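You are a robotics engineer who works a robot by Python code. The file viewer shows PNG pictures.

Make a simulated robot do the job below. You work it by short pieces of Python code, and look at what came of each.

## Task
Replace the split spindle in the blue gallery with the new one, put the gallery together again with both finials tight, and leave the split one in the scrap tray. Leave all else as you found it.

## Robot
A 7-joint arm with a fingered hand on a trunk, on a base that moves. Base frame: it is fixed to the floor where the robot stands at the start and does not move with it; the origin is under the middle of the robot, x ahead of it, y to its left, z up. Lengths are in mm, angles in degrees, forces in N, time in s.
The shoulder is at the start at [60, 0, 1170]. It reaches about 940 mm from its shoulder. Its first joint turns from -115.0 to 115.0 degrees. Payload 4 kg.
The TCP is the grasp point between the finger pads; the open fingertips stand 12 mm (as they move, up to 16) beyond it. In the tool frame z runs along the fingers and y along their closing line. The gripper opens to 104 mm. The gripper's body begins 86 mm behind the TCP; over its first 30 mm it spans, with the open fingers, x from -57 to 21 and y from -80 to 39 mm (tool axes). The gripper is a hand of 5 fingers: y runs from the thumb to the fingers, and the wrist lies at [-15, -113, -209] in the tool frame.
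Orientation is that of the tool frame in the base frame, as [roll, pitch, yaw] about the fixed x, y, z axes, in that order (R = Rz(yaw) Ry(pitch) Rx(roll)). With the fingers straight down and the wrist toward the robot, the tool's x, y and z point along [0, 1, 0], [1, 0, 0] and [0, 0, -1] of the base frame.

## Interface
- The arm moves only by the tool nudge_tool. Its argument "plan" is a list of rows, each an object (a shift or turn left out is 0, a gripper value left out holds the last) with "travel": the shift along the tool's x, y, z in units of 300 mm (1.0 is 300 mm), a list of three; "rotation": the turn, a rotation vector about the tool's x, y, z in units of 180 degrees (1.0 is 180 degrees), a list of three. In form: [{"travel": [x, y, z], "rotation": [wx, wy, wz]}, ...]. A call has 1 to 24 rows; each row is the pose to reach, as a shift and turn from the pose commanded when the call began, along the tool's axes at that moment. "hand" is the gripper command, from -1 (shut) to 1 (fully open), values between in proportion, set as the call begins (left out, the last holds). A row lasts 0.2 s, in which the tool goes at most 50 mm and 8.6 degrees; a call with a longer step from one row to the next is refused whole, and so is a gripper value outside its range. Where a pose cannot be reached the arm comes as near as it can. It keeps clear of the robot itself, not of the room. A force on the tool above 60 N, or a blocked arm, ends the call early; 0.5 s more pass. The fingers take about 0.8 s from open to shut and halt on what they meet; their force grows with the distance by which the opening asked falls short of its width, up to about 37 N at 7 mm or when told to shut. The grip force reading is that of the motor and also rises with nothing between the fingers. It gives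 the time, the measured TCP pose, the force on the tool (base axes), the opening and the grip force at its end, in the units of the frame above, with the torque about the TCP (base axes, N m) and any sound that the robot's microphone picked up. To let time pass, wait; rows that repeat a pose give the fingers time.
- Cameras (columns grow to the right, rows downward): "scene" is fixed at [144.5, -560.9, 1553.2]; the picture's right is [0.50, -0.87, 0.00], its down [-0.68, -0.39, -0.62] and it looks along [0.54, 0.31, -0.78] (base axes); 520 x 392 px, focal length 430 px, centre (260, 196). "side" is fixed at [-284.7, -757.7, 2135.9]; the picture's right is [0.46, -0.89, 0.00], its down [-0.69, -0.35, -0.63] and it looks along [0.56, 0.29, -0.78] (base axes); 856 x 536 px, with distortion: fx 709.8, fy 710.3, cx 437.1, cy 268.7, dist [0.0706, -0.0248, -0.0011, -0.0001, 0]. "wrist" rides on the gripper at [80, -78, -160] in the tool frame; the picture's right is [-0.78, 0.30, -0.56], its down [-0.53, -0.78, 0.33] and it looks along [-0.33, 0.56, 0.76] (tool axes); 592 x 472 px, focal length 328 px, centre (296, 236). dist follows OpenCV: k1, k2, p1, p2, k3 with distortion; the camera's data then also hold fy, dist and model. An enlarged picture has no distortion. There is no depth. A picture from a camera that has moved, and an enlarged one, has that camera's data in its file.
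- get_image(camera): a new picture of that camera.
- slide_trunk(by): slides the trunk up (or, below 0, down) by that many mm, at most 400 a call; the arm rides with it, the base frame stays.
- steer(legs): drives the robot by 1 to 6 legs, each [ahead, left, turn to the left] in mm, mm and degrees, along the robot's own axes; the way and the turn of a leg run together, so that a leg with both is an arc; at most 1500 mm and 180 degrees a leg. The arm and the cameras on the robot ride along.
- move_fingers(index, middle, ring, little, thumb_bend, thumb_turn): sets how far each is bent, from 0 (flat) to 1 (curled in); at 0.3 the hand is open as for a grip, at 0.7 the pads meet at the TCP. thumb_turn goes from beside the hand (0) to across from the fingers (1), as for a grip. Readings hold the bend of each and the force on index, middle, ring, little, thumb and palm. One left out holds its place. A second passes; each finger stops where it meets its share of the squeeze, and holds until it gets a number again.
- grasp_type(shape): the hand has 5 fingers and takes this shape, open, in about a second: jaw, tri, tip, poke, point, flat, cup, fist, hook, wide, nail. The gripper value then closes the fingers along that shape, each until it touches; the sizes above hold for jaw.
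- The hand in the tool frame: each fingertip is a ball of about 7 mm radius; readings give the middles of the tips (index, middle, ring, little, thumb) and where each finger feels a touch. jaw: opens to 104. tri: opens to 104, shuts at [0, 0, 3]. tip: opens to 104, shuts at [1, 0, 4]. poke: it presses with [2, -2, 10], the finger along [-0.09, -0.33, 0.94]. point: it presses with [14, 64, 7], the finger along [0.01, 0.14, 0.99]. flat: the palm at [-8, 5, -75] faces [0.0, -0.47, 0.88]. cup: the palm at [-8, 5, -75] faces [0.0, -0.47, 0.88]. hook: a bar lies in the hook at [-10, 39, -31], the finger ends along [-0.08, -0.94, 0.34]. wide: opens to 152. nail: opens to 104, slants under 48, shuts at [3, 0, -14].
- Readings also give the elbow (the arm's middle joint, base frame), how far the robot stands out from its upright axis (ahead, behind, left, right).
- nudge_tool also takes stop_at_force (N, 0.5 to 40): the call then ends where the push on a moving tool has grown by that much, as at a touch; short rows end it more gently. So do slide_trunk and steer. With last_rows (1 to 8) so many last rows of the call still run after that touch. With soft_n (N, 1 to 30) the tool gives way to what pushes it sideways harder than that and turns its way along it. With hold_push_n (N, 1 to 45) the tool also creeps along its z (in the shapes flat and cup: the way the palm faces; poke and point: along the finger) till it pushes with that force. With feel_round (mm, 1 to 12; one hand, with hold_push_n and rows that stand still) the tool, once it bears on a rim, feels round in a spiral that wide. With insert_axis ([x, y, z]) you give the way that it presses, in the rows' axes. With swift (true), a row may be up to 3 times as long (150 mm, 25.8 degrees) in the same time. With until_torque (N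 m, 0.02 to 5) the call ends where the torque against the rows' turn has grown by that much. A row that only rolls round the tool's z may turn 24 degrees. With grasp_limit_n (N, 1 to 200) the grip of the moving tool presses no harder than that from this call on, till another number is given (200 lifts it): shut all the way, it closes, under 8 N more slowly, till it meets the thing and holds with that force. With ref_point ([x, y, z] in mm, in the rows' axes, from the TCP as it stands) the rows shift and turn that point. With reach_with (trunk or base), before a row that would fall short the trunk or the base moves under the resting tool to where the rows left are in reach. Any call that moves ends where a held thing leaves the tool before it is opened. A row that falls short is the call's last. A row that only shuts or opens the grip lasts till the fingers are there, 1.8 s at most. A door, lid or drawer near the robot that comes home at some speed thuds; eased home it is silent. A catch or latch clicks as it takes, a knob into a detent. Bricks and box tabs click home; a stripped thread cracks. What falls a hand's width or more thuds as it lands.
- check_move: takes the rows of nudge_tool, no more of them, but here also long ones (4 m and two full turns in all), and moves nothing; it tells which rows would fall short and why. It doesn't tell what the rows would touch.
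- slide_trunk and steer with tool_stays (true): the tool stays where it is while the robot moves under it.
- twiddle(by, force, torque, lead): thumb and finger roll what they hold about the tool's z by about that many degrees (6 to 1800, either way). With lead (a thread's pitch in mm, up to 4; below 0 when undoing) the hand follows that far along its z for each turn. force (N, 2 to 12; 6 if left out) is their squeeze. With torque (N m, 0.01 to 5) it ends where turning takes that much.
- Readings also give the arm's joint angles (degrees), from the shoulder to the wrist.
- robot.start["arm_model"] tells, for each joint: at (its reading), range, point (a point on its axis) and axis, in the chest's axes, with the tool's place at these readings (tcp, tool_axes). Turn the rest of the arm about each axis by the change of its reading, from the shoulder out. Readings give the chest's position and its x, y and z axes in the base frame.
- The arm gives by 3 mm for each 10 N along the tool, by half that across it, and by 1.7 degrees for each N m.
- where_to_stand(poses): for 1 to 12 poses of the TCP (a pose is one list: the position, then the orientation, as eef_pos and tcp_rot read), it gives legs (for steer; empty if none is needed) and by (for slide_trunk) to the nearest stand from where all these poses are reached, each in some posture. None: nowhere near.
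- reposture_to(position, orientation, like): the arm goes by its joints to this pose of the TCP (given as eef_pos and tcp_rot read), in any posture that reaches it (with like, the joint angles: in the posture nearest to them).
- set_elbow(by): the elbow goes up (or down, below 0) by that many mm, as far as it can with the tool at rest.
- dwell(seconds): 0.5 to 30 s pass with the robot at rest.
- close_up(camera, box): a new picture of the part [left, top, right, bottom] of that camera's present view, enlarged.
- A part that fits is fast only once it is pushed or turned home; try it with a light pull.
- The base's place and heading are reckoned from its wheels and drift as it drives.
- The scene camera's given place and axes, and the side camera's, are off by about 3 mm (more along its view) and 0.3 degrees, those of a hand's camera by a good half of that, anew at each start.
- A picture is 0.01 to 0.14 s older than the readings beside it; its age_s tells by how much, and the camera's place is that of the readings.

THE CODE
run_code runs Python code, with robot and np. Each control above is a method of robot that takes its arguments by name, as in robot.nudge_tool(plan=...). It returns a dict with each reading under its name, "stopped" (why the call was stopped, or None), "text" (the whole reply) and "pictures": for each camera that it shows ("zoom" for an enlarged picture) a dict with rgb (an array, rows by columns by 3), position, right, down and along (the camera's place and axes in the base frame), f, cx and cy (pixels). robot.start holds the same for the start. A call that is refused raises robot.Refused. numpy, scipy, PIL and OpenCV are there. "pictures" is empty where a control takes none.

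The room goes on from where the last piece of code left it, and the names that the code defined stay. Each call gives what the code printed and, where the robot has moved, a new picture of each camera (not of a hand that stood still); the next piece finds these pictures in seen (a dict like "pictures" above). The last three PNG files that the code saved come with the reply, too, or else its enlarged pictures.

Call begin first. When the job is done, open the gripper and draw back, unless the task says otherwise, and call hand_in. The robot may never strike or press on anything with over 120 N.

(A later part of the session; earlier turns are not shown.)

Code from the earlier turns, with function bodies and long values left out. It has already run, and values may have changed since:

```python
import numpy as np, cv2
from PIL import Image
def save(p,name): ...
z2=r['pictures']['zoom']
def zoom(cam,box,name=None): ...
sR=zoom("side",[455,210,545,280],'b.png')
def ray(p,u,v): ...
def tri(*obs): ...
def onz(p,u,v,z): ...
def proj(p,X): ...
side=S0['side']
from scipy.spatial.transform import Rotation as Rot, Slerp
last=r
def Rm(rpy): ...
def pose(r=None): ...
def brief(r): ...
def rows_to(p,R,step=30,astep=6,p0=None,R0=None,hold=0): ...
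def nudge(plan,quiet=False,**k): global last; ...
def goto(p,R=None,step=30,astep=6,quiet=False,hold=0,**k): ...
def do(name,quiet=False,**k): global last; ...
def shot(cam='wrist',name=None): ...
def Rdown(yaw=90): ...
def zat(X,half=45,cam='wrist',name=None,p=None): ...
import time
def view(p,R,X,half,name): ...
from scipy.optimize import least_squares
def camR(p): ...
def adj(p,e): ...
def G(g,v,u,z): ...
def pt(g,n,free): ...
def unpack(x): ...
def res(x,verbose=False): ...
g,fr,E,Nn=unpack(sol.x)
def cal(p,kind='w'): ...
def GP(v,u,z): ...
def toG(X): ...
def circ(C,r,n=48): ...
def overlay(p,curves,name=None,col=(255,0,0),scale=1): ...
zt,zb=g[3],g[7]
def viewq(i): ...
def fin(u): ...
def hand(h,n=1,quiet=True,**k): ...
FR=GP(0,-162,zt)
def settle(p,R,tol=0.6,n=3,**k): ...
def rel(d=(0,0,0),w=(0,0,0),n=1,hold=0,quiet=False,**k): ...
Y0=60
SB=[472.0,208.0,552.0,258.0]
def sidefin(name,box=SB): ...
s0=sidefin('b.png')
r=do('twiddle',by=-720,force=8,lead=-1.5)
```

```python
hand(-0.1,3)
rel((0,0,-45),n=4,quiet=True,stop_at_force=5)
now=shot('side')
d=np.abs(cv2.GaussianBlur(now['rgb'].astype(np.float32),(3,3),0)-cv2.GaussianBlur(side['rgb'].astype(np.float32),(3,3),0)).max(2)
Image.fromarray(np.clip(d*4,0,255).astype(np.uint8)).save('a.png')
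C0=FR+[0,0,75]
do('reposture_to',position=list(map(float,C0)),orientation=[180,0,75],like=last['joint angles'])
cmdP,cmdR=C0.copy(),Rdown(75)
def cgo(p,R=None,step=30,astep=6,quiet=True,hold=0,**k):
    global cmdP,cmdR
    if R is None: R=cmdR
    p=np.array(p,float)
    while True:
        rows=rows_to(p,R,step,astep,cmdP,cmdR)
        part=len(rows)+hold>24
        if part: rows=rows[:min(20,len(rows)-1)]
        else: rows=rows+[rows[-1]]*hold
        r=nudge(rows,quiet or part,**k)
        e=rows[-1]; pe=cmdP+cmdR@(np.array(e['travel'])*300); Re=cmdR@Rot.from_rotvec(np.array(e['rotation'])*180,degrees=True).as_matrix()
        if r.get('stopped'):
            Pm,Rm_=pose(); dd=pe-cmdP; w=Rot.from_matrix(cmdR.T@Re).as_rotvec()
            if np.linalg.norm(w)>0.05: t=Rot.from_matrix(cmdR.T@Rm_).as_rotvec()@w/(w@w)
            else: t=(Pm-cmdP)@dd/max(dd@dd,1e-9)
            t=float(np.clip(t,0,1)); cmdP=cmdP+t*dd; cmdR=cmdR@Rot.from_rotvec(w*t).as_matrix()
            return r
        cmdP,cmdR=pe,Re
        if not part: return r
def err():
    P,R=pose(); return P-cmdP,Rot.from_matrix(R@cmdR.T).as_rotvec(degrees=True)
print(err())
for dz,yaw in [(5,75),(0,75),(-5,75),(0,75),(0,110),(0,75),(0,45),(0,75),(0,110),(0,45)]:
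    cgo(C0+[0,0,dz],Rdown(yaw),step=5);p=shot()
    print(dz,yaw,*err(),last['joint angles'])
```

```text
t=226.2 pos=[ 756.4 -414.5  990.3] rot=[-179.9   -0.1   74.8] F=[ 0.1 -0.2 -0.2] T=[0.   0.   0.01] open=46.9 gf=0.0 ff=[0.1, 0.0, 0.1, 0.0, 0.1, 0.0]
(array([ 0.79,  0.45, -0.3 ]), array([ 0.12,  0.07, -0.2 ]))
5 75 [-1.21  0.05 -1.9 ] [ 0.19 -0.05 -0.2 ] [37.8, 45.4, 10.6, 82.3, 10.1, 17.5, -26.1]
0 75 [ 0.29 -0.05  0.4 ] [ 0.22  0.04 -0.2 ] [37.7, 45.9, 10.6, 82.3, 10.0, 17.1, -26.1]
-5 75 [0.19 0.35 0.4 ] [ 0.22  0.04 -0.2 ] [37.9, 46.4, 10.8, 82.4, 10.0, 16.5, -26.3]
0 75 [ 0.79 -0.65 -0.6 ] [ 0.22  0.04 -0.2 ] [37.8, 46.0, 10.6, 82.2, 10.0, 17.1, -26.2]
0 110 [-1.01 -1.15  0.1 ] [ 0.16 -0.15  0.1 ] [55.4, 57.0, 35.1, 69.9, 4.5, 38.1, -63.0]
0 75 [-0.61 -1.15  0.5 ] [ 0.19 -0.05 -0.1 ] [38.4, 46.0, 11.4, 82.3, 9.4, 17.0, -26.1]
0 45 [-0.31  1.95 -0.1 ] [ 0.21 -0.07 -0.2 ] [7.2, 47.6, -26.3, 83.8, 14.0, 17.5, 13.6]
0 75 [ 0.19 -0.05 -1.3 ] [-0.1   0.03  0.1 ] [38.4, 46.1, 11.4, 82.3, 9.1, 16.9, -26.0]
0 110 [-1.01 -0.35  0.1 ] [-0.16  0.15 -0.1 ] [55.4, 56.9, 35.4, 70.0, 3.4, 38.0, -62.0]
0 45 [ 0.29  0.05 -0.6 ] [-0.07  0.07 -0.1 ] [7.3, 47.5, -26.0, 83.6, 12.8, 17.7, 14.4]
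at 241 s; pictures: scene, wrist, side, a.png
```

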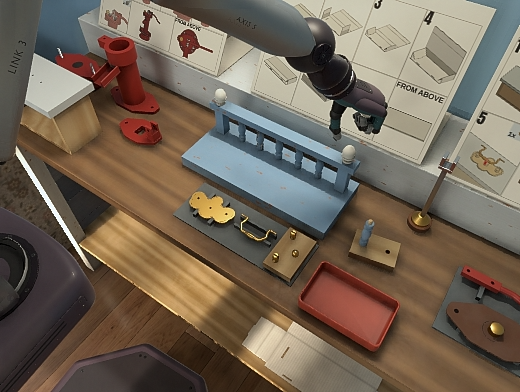

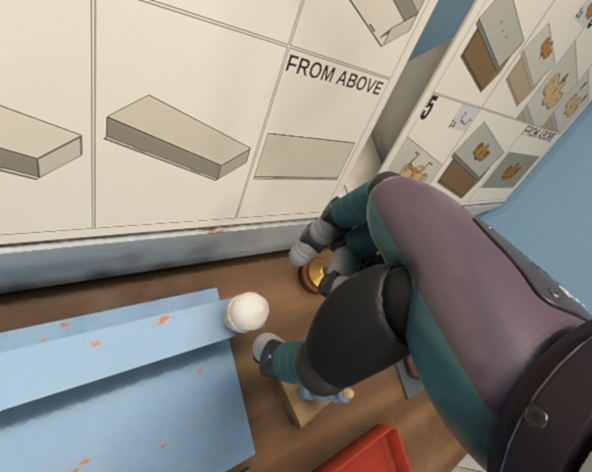

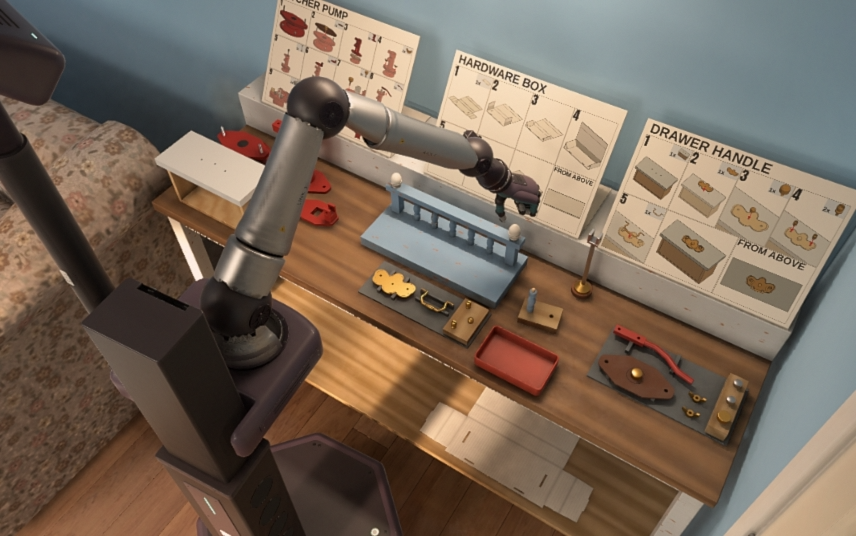

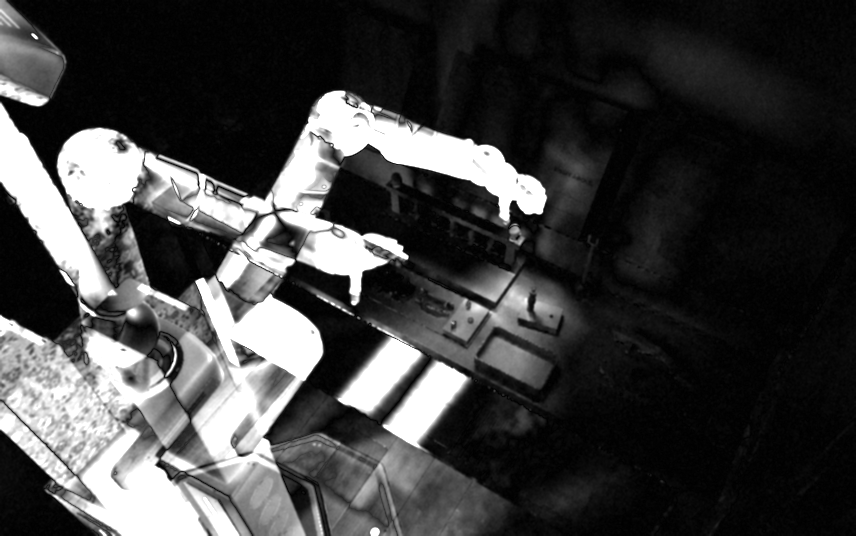

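```python
import re
def meanF(r=None):
    r=r or last
    return np.array(r.get('mean force',r['ft_force']),float)
def touch(r=None):
    r=r or last
    m=[l for l in r['text'].split('\n') if l.startswith('touch')]
    return m[0] if m else None
def sync(p,yaw):
    global cmdP,cmdR
    do('reposture_to',True,position=list(map(float,p)),orientation=[180,0,float(yaw)],like=last['joint angles'])
    cmdP,cmdR=np.array(p,float),Rdown(yaw)
OPEN=-0.25
def undo_stroke(F,h,ya=40,yb=130,pitch=1.5,grip=8,pull=1.5):
    # h: TCP height over the rail top; returns new h and pull force
    cgo(F+[0,0,h],Rdown(ya),astep=7)
    hand(-1,4,grasp_limit_n=grip); f0=meanF(); t0=touch(); o0=last['opening']
    h2=h+pitch*(yb-ya)/360
    r=cgo(F+[0,0,h2],Rdown(yb),astep=5,hold=3); f1=meanF(); T=last['ft_torque']
    if r.get('stopped'): return h2,None
    cgo(F+[0,0,h2+pull],hold=4); f2=meanF()
    print(f"h={h2:.2f} open={o0}/{last['opening']} f0={f0} f1={f1} T={T} pull={f2} {t0} {touch()}")
    return h2,f2[2]-f1[2],f2[2]
def release(F,h):
    cgo(F+[0,0,h]); hand(OPEN,3)
hR=23+5.0
cgo(FR+[0,0,75],Rdown(40)); hand(OPEN,2)
cgo(FR+[0,0,hR],step=6,stop_at_force=4)
out=undo_stroke(FR,hR); hR=out[0]; print(out)
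zoom('wrist',[220,240,340,345],'a.png');s1=sidefin('c.png')
```

```text
h=28.38 open=23.6/23.9 f0=[0.24 0.08 0.23] f1=[-2.85  3.5   0.15] T=[0.02, 0.01, -0.03] pull=[-2.24  3.37 -1.27] touch: [[-1.2, 13.4, 2.4], -, -, -, [-1.4, -12.8, 2.7]] touch: [[-0.9, 12.3, 3.3], -, -, -, [-0.5, -12.8, 3.3]]
(28.375, np.float64(-1.42), np.float64(-1.27))
at 253 s; pictures: scene, wrist, side, a.png, c.png
```

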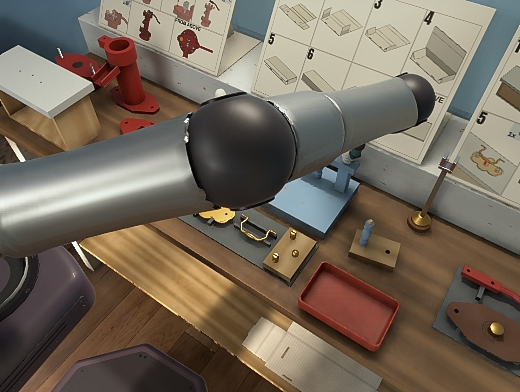

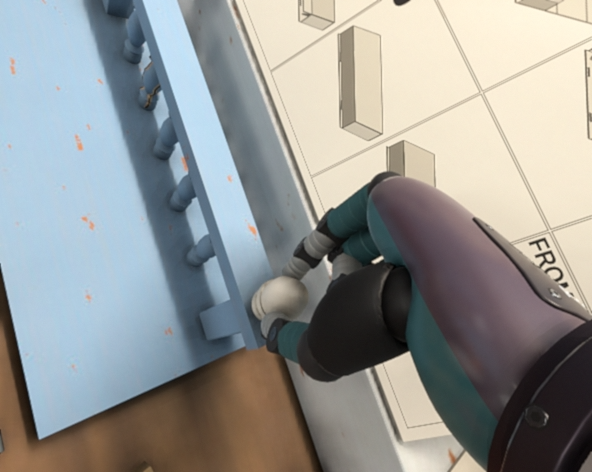

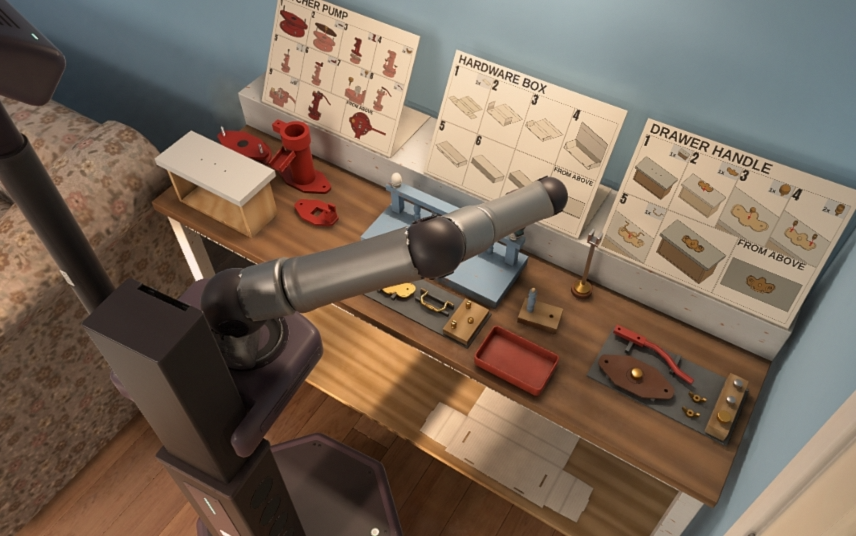

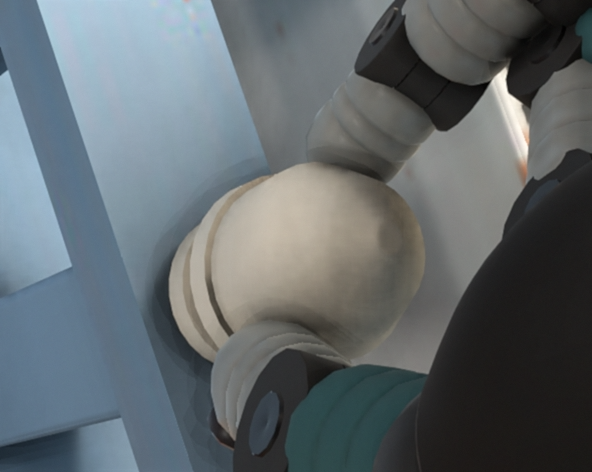

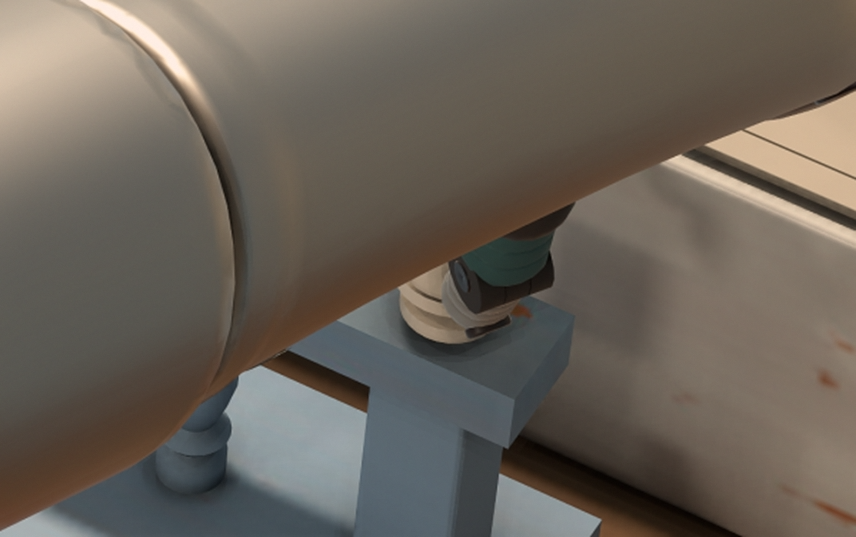

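```python
print(err(),last['fingertips'])
release(FR,hR)
print(toG(onz(cal(sR,'side'),621,213,zt)),toG(onz(cal(s0,'side'),571,319,zt)),toG(onz(cal(s1,'side'),575,316,zt)))
def camcmd(p):
    # wrist picture with its pose taken from the commanded pose, not from the noisy reading
    P,R=pose(); q=dict(p)
    q['position']=cmdP+cmdR@CAMP; Rn=cmdR@CAMR; q['right'],q['down'],q['along']=Rn.T
    return cal(q)
CAMP=np.array([81.0,-77.7,-161.05])
CAMR=np.array([[-0.77705,0.29542,-0.55575],[-0.53402,-0.77681,0.33375],[-0.33320,0.55614,0.76140]]).T
P,R=pose();p=shot();print(R.T@(p['position']-P),(R.T@camR(p)).round(4).tolist())
ims=[];W={}
for yaw in (130,85,40):
    cgo(FR+[0,0,hR],Rdown(yaw),hold=2)
    z=zoom('wrist',[200,230,340,360]);W[yaw]=z
    def fin2(u,dz): return [circ(GP(0,u,zt+dz+h),r) for h,r in [(0,11),(11,13.5),(14.5,13.5),(37.5,1.6)]]
    cur=fin2(-162,5.2)+[[GP(-14,-100,zt),GP(-14,-185.3,zt),GP(14,-185.3,zt),GP(14,-100,zt)]]
    overlay(camcmd(z),cur,f'{yaw}.png');print(err())
```

```text
(array([-0.41, -1.15, -1.98]), array([-0.06,  0.08,  0.1 ])) [[-0.1, 16.5, 3.2], [-7.8, -2.0, -59.1], [-25.6, -4.1, -65.6], [-36.5, -6.1, -71.3], [-0.4, -17.6, 2.4]]
[  13.6  -184.99  915.6 ] [  13.85 -185.21  915.6 ] [  15.07 -185.54  915.6 ]
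[  81.21  -76.23 -161.87] [[-0.7769, -0.5332, -0.3348], [0.2958, -0.7785, 0.5535], [-0.5558, 0.331, 0.7626]]
(array([-0.21, -0.55,  0.02]), array([-0.06,  0.08,  0.1 ]))
(array([-0.01, -0.05, -0.98]), array([-0.01, -0.1 , -0.1 ]))
(array([-0.11,  1.15,  1.02]), array([0.01, 0.14, 0.2 ]))
at 262 s; pictures: scene, wrist, side, 130.png, 85.png, 40.png
```

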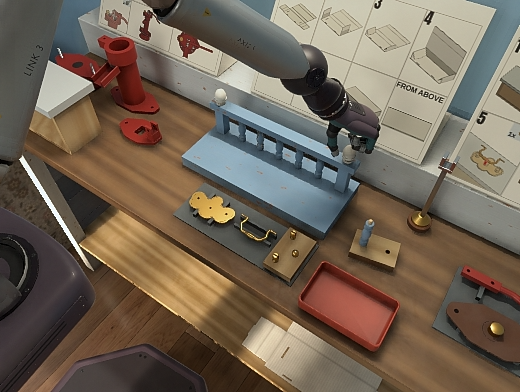

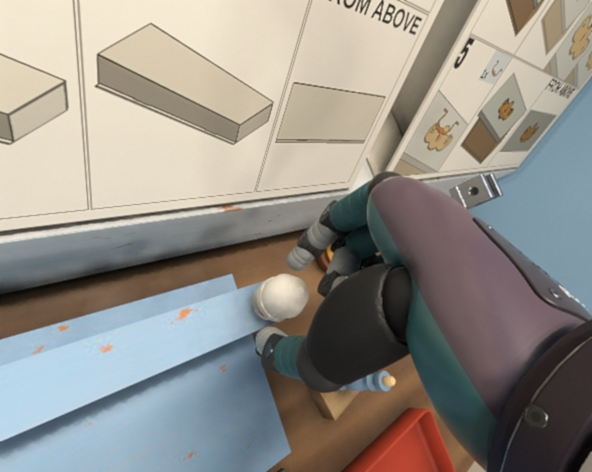

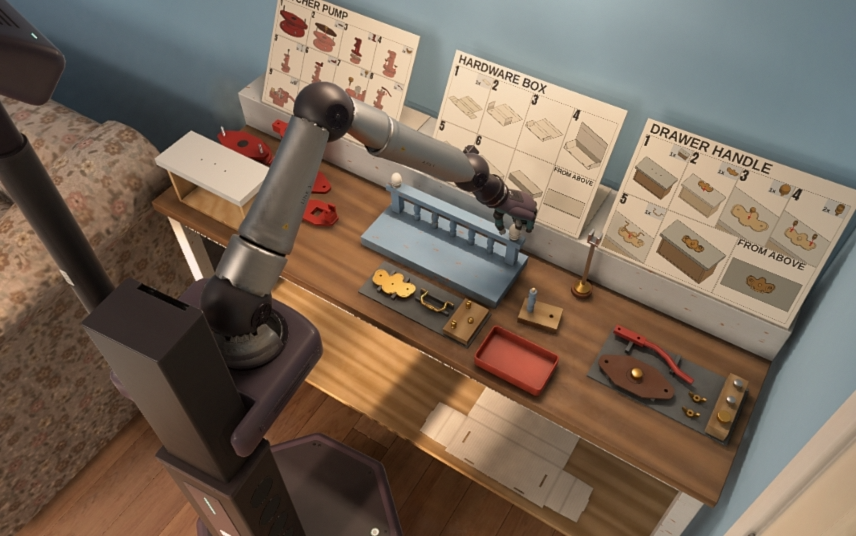

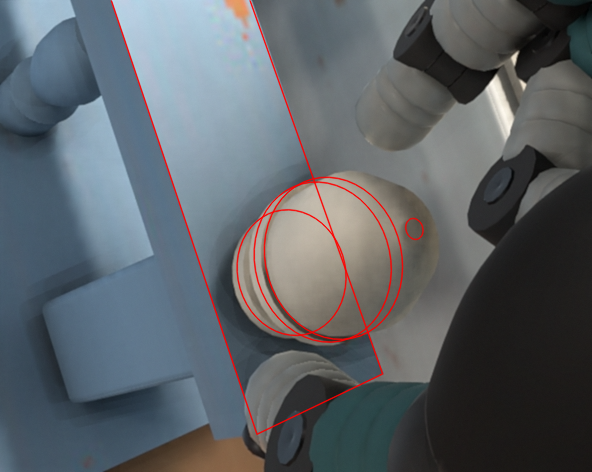

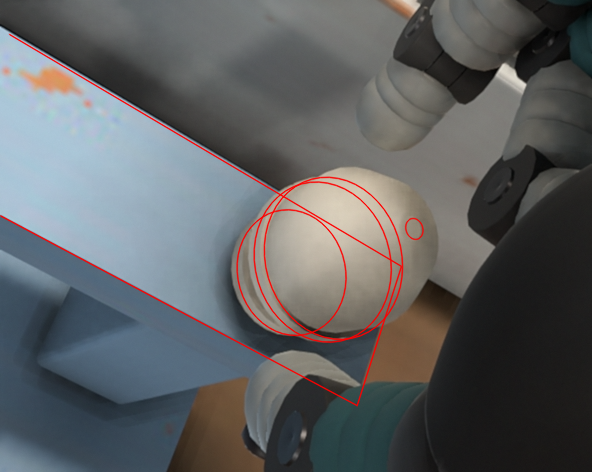

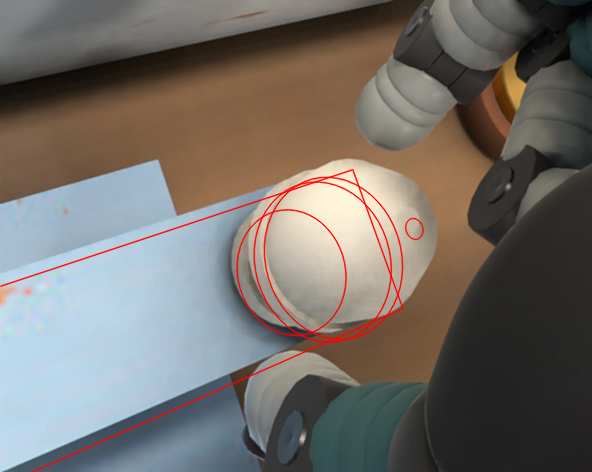

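```python
gref=g.copy()
RES=0.25
def rectify(p,z,v0=-130,v1=40,u0=-195,u1=195,gg=None,res=RES):
    gg=gref if gg is None else gg
    us=np.arange(u1,u0,-res);vs=np.arange(v1,v0,-res);U,Vv=np.meshgrid(us,vs)
    c,s=np.cos(np.radians(gg[2])),np.sin(np.radians(gg[2]))
    X=np.stack([gg[0]+c*Vv-s*U,gg[1]+s*Vv+c*U,np.full_like(U,z)],-1)-p['position']
    zz=X@p['along'];mx=p['cx']+p['f']*(X@p['right'])/zz-0.5;my=p['cy']+p['f']*(X@p['down'])/zz-0.5
    return cv2.remap(np.asarray(p['rgb']).astype(np.uint8),mx.astype(np.float32),my.astype(np.float32),cv2.INTER_CUBIC)
def orange(im):
    f=im.astype(np.float32)+4;o=np.log(f[...,0]/f[...,2])
    return cv2.GaussianBlur(o,(0,0),1.5)-cv2.GaussianBlur(o,(0,0),14)
ref=rectify(cal(z2,'side'),zb)
GB=[355,195,535,310]
cur=rectify(cal(zoom('side',GB),'side'),zb)
Image.fromarray(np.vstack([ref,cur])[::2,::2]).save('a.png')
oref=orange(ref)
from scipy import ndimage as ndi
mx=(ndi.maximum_filter(oref,41)==oref)&(oref>0.08)
for y,x in zip(*np.nonzero(mx)):
    v=40-y*RES;u=195-x*RES
    if -120<v<-18 and abs(u)<185: print(round(v,1),round(u,1),round(float(oref[y,x]),2),end=' | ')
```

```text
-24.5 20.8 0.13 | -33.8 -62.0 0.15 | -35.2 72.2 0.55 | -38.0 -156.5 0.39 | -53.5 145.8 0.1 | -54.0 25.5 0.36 | -61.0 149.5 0.28 | -64.0 5.2 0.71 | -64.2 15.2 0.48 | -68.0 60.2 0.4 | -70.2 -61.5 0.53 | -74.0 -55.2 0.63 | -81.8 -28.2 0.19 | -84.0 -114.8 0.49 | -92.2 108.2 0.37 | -93.2 82.2 0.46 | -94.5 75.2 0.47 | -96.8 149.5 0.12 | -97.5 127.5 0.15 | -99.2 115.8 0.17 | -100.5 165.0 0.12 | -101.8 -156.8 0.23 | -102.0 84.5 0.34 | -104.0 172.0 0.14 | -107.5 7.0 0.26 | -109.2 103.0 0.24 | -109.2 93.8 0.14 | -109.8 179.2 0.13 | -113.2 -53.2 0.1 | -114.5 80.8 0.15 | -116.8 64.8 0.36 | -117.8 55.0 0.32 |
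at 262 s; pictures: a.png
```

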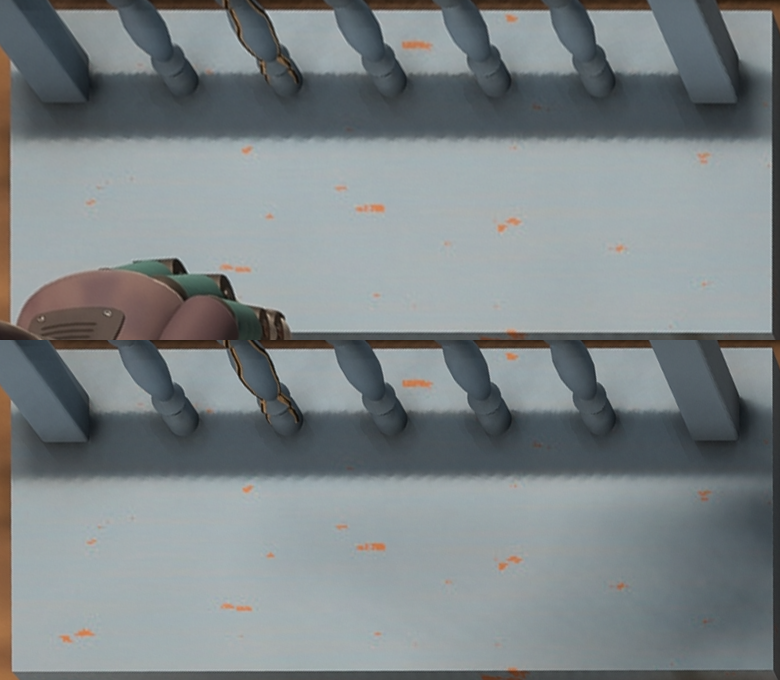

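```python
BL=[(-35.2,72.2),(-38,-156.5),(-54,25.5),(-61,149.5),(-64,8),(-68,60.2),(-72,-58),(-84,-114.8),(-93.5,78),(-107.5,7),(-101.8,-156.8),(17.5,-13),(31,-61)]
def track(p,verbose=False,upd=True):
    global g
    oc=orange(rectify(p,zb));A=[];B=[]
    for v,u in BL:
        y=int(round((40-v)/RES));x=int(round((195-u)/RES));a=28;s=44
        if y-a<0: continue
        t=oref[y-a:y+a+1,x-a:x+a+1]
        y0=max(0,y-a-s);x0=max(0,x-a-s);w=oc[y0:y+a+s+1,x0:x+a+s+1]
        m=cv2.matchTemplate(w,t,cv2.TM_CCOEFF_NORMED);j,i=np.unravel_index(np.argmax(m),m.shape)
        if m[j,i]<0.75 or j in(0,m.shape[0]-1) or i in (0,m.shape[1]-1): continue
        dj=0.5*(m[j-1,i]-m[j+1,i])/(m[j-1,i]-2*m[j,i]+m[j+1,i]);di=0.5*(m[j,i-1]-m[j,i+1])/(m[j,i-1]-2*m[j,i]+m[j,i+1])
        A.append((v,u));B.append((v-(y0+j+dj+a-y)*RES,u-(x0+i+di+a-x)*RES))
    A=np.array(A);B=np.array(B)
    if len(A)<4: print('track: few',len(A));return None
    def f(x):
        c,s=np.cos(x[2]),np.sin(x[2]);return (np.c_[c*A[:,0]-s*A[:,1]+x[0],s*A[:,0]+c*A[:,1]+x[1]]-B).ravel()
    s_=least_squares(f,[0,0,0],loss='soft_l1',f_scale=0.3);x=s_.x
    if verbose: print('track n',len(A),'dv,du,dyaw',x[:2],round(np.degrees(x[2]),3),'rms',round(float(np.sqrt((s_.fun**2).mean())),2))
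    if upd:
        g=gref.copy();g[:2]=G(gref,x[0],x[1],0)[:2];g[2]=gref[2]+np.degrees(x[2])
    return x
def retrack(v=True): return track(cal(zoom('side',GB),'side'),v)
retrack()
def undo(u,h,n,ya=45,yb=115,pitch=1.5,grip=7,pull=1.6):
    for i in range(n):
        F=GP(0,u,zt)
        cgo(F+[0,0,h],Rdown(ya),astep=7)
        retrack(); F=GP(0,u,zt)
        if np.linalg.norm(F[:2]-cmdP[:2])>0.25: cgo(F+[0,0,h])
        F=np.array([*cmdP[:2],zt])
        hand(-1,4,grasp_limit_n=grip); t0=touch()
        h=h+pitch*(yb-ya)/360
        r=cgo(F+[0,0,h],Rdown(yb),astep=3.5,hold=4); f1=meanF(); T=last['ft_torque']
        if r.get('stopped'): return h,'stop'
        cgo(F+[0,0,h+pull],hold=5); f2=meanF()
        print(f"h={h:.2f} open={last['opening']} f1={f1} T={T} pull={f2} {t0} {touch()}")
        if f2[2]>-0.7:
            cgo(F+[0,0,h+pull+1.5],hold=5); f3=meanF(); print('  more',f3)
            if f3[2]>-0.8: return h,'free'
        release(F,h)
    return h,'more'
t0=time.time()
hR,st=undo(-162,hR,4);print(hR,st,time.time()-t0)
```

```text
track n 13 dv,du,dyaw [ 0.75 -0.22] 0.191 rms 0.02
track n 13 dv,du,dyaw [ 0.75 -0.21] 0.188 rms 0.02
h=28.67 open=19.0 f1=[-0.11 -0.92  0.17] T=[0.0, 0.01, -0.01] pull=[-0.87 -0.54 -2.44] touch: [[-0.2, 12.6, 4.1], -, -, -, [-0.4, -13.1, 3.0]] touch: [[0.7, 10.7, 3.5], -, -, -, [0.0, -15.4, 4.4]]
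track n 13 dv,du,dyaw [ 0.75 -0.2 ] 0.19 rms 0.02
h=28.96 open=18.6 f1=[-1.69  3.68  1.68] T=[0.02, 0.04, -0.08] pull=[-1.8   2.56 -0.11] touch: [[-0.9, 11.0, 3.7], -, -, -, [0.2, -12.7, 3.2]] touch: [[0.3, 10.5, 3.5], -, -, -, [0.8, -14.3, 4.0]]
  more [-2.56  3.13 -1.79]
track n 13 dv,du,dyaw [ 0.78 -0.26] 0.193 rms 0.02
h=29.25 open=24.0 f1=[-0.49  2.04  0.13] T=[0.0, -0.1, 0.01] pull=[-0.55  0.2  -0.35] touch: [[-1.4, 13.7, 3.1], -, -, -, [-0.3, -12.2, 1.6]] touch: [[-1.2, 12.1, 2.8], -, -, -, [-1.0, -13.4, 2.2]]
  more [-0.88 -0.48 -0.5 ]
29.250000000000004 free 79.80869626998901
at 304 s; pictures: scene, wrist, side, 216_zoom.png, 224_zoom.png, 233_zoom.png
```

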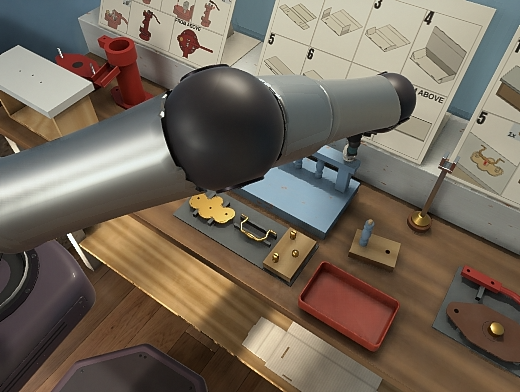

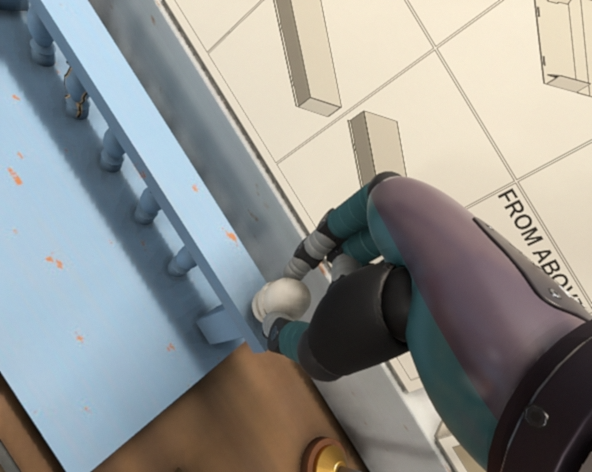

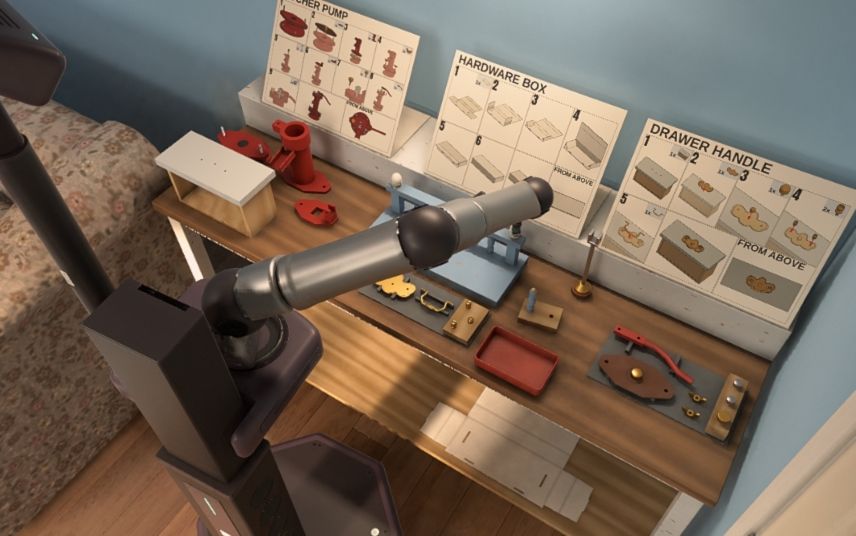

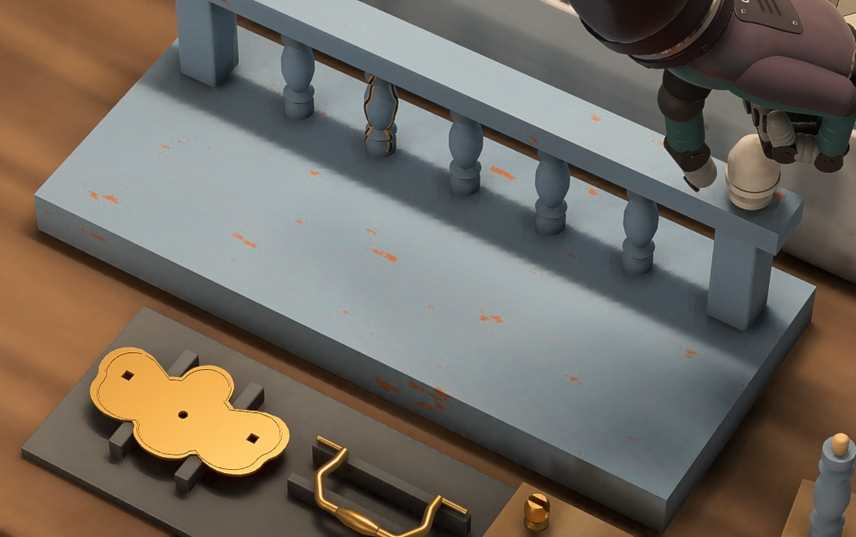

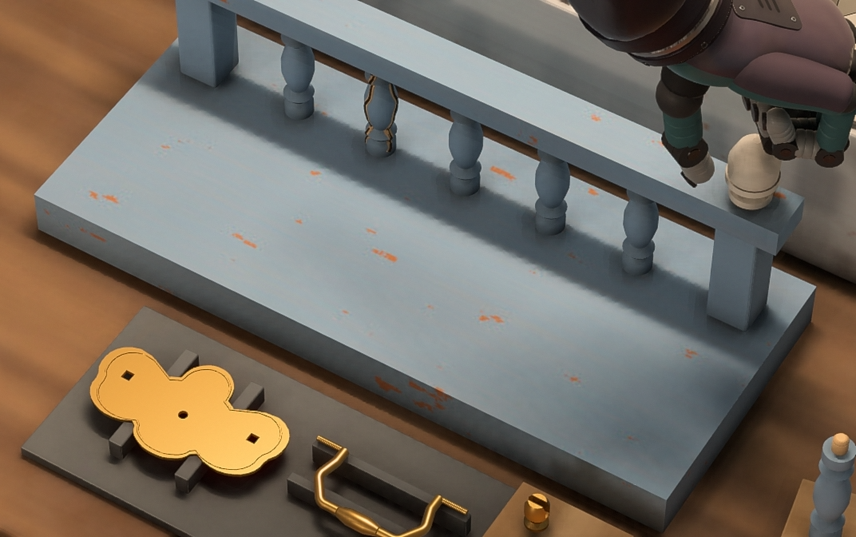

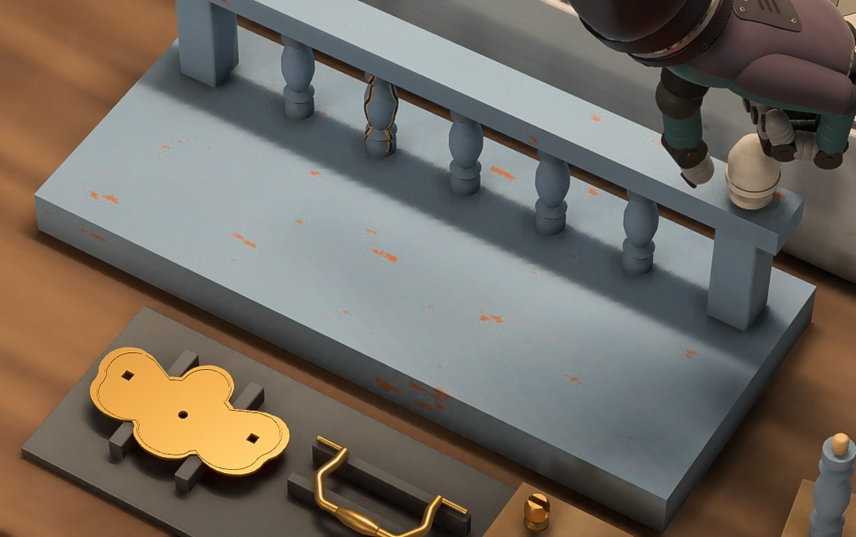

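```python
print(last['elbow'],last['joint angles'],last['fingertips'])
zoom('wrist',[220,240,340,345],'a.png')
for k in range(3):
    cgo(cmdP+[0,0,2],hold=5);print(cmdP[2]-zt,meanF(),last['opening'],touch())
    if meanF()[2]<-1.5: break
zoom('wrist',[220,240,340,345],'b.png');sidefin('c.png');
```

```text
[352.5, -403.7, 1314.2] [59.0, 65.9, 44.6, 67.1, -9.6, 39.0, -61.3] [[-0.3, 16.7, 2.3], [-9.0, -2.8, -58.4], [-25.0, -4.2, -66.5], [-36.6, -5.7, -69.7], [0.2, -17.8, 1.7]]
34.35000000000002 [-0.08 -0.02 -0.21] 23.5 touch: [[-1.2, 12.3, 3.7], -, -, -, [-1.0, -13.1, 1.7]]
36.35000000000002 [-0.23  0.16 -0.03] 23.6 touch: [[-1.5, 13.4, 3.0], -, -, -, [-0.4, -13.8, 2.6]]
38.35000000000002 [-0.05  0.   -0.16] 23.6 touch: [[-1.5, 12.7, 3.2], -, -, -, [-0.3, -13.0, 2.4]]
at 308 s; pictures: scene, wrist, side, a.png, b.png, c.png
```

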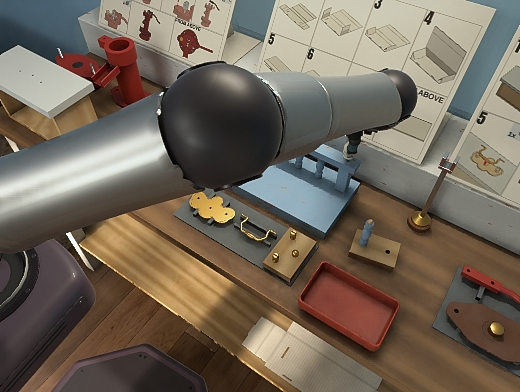

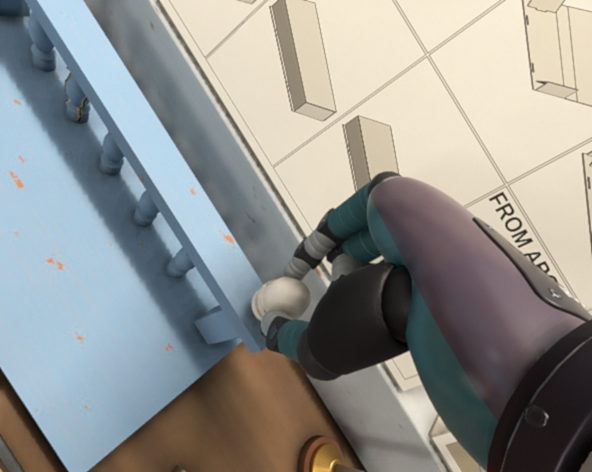

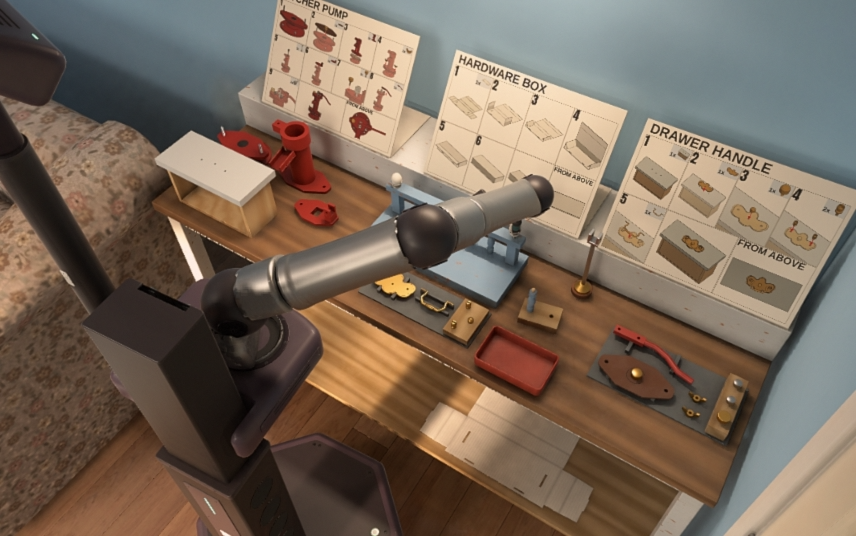

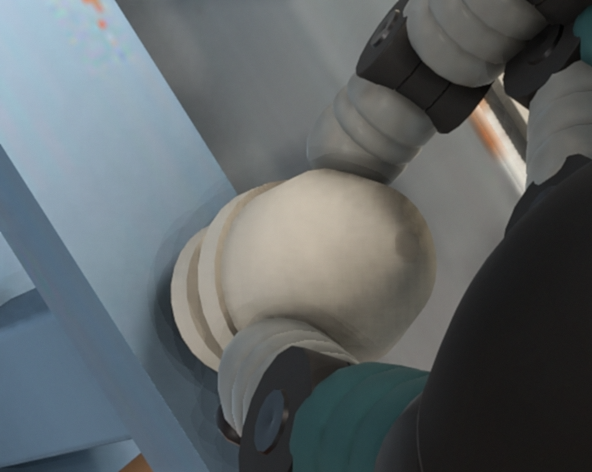

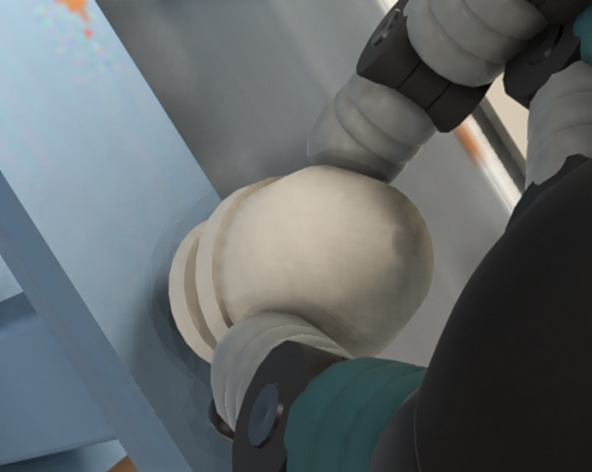

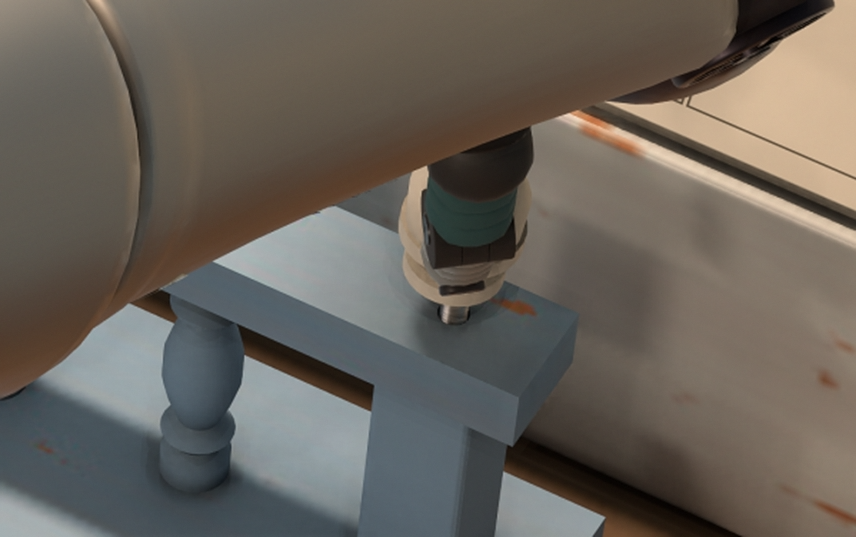

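```python
cgo(cmdP+[0,0,25],step=3,stop_at_force=3,quiet=False)
cgo(cmdP,Rdown(85),astep=4,quiet=False) if meanF()[2]>-1.5 and False else None
zoom('wrist',[200,230,340,360],'b.png');sidefin('c.png',[472,198,552,248]);zat(FR+[0,0,25],35,'scene','a.png');
```

```text
t=310.7 pos=[ 754.9 -414.1  978.9] rot=[179.9   0.  114.8] F=[-0.1  0.6  0.5] T=[-0.04 -0.01 -0.02] open=24.2 gf=6.8 ff=[5.8, 0.1, 0.0, 0.0, 5.9, 0.0]
  > touch: [[-1.1, 13.5, 3.1], -, -, -, [0.6, -11.9, 2.0]]
  > joints allow a turn about the tool's z of: [180.0, -60.0]
at 311 s; pictures: scene, wrist, side, b.png, c.png, a.png
```

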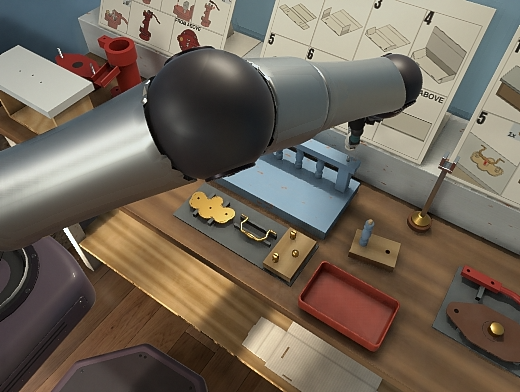

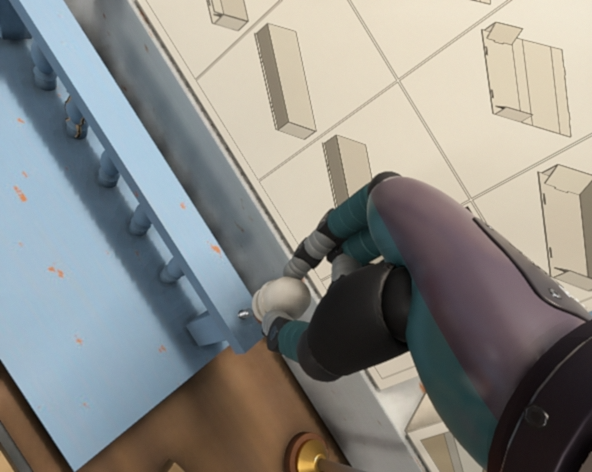

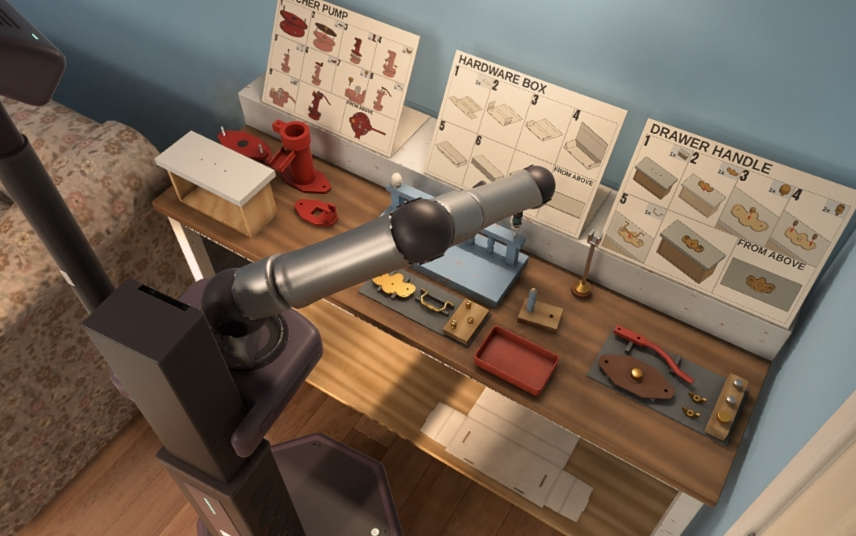

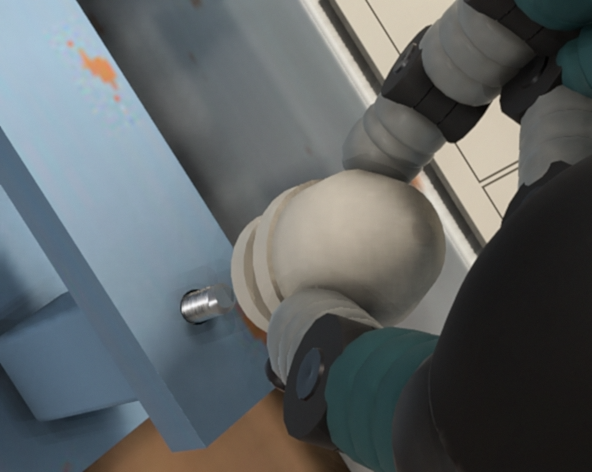

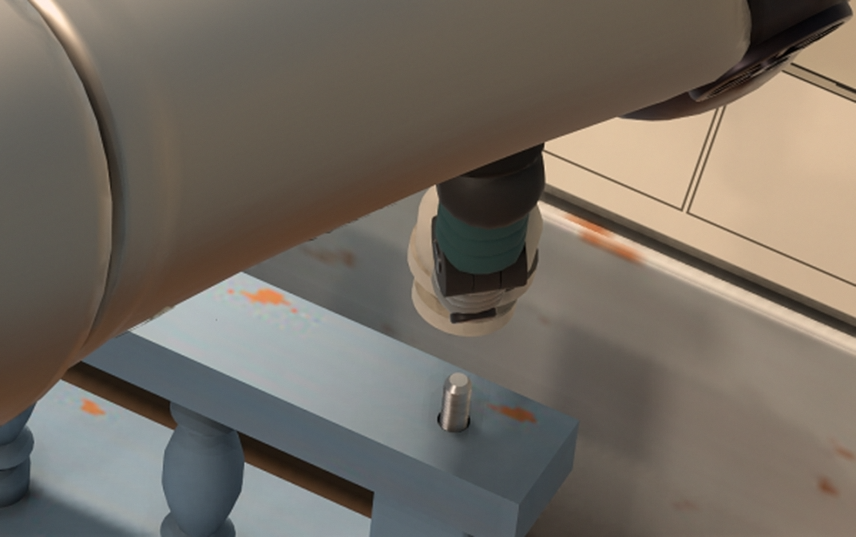

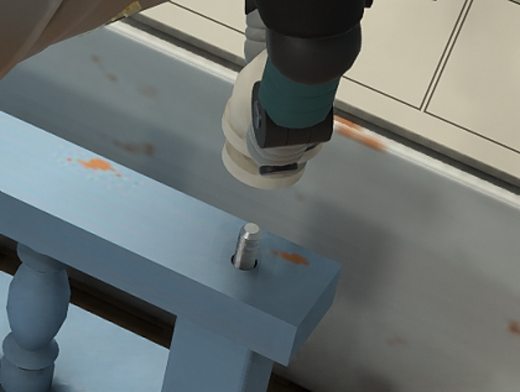

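```python
cgo(cmdP+[0,0,25],step=10)
cgo(GP(-60,-140,zt+90),Rdown(85),step=12,astep=4,quiet=False)
print(last['elbow'],last['joint angles'])
zl=cal(zoom('side',[230,130,450,300]),'side')
im=rectify(zl,800,v0=-300,v1=100,u0=100,u1=560,res=0.5)
for u in range(100,561,50):
    x=int((560-u)/0.5);cv2.line(im,(x,0),(x,im.shape[0]),(255,255,0),1);cv2.putText(im,str(u),(x+2,12),0,0.45,(255,255,0))
for v in range(-300,101,50):
    y=int((100-v)/0.5);cv2.line(im,(0,y),(im.shape[1],y),(255,255,0),1);cv2.putText(im,str(v),(2,y-2),0,0.45,(255,255,0))
Image.fromarray(im).save('a.png')
zb_=zoom('side',GB,'b.png')
retrack()
print('board bottom',[toG(onz(cal(zb_,'side'),36,226,z)) for z in (800,803,806)])
```

```text
t=314.0 pos=[ 698.5 -387.6 1006.2] rot=[179.9  -0.2  85.1] F=[ 0.1 -0.1  0.5] T=[0.05 0.   0.  ] open=23.9 gf=6.7 ff=[5.6, 0.0, 0.0, 0.1, 5.6, 0.0]
  > touch: [[-0.8, 13.5, 3.1], -, -, -, [-0.9, -13.0, 2.2]]
  > joints allow a turn about the tool's z of: [180.0, -130.0]
[316.7, -322.4, 1435.2] [56.1, 41.3, 31.1, 94.3, -2.6, 16.2, -30.4]
track n 13 dv,du,dyaw [ 1.3 -0.7] 0.333 rms 0.02
board bottom [array([-123.27,  194.14,  800.  ]), array([-125.28,  192.41,  803.  ]), array([-127.29,  190.68,  806.  ])]
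at 314 s; pictures: scene, wrist, side, a.png, b.png
```

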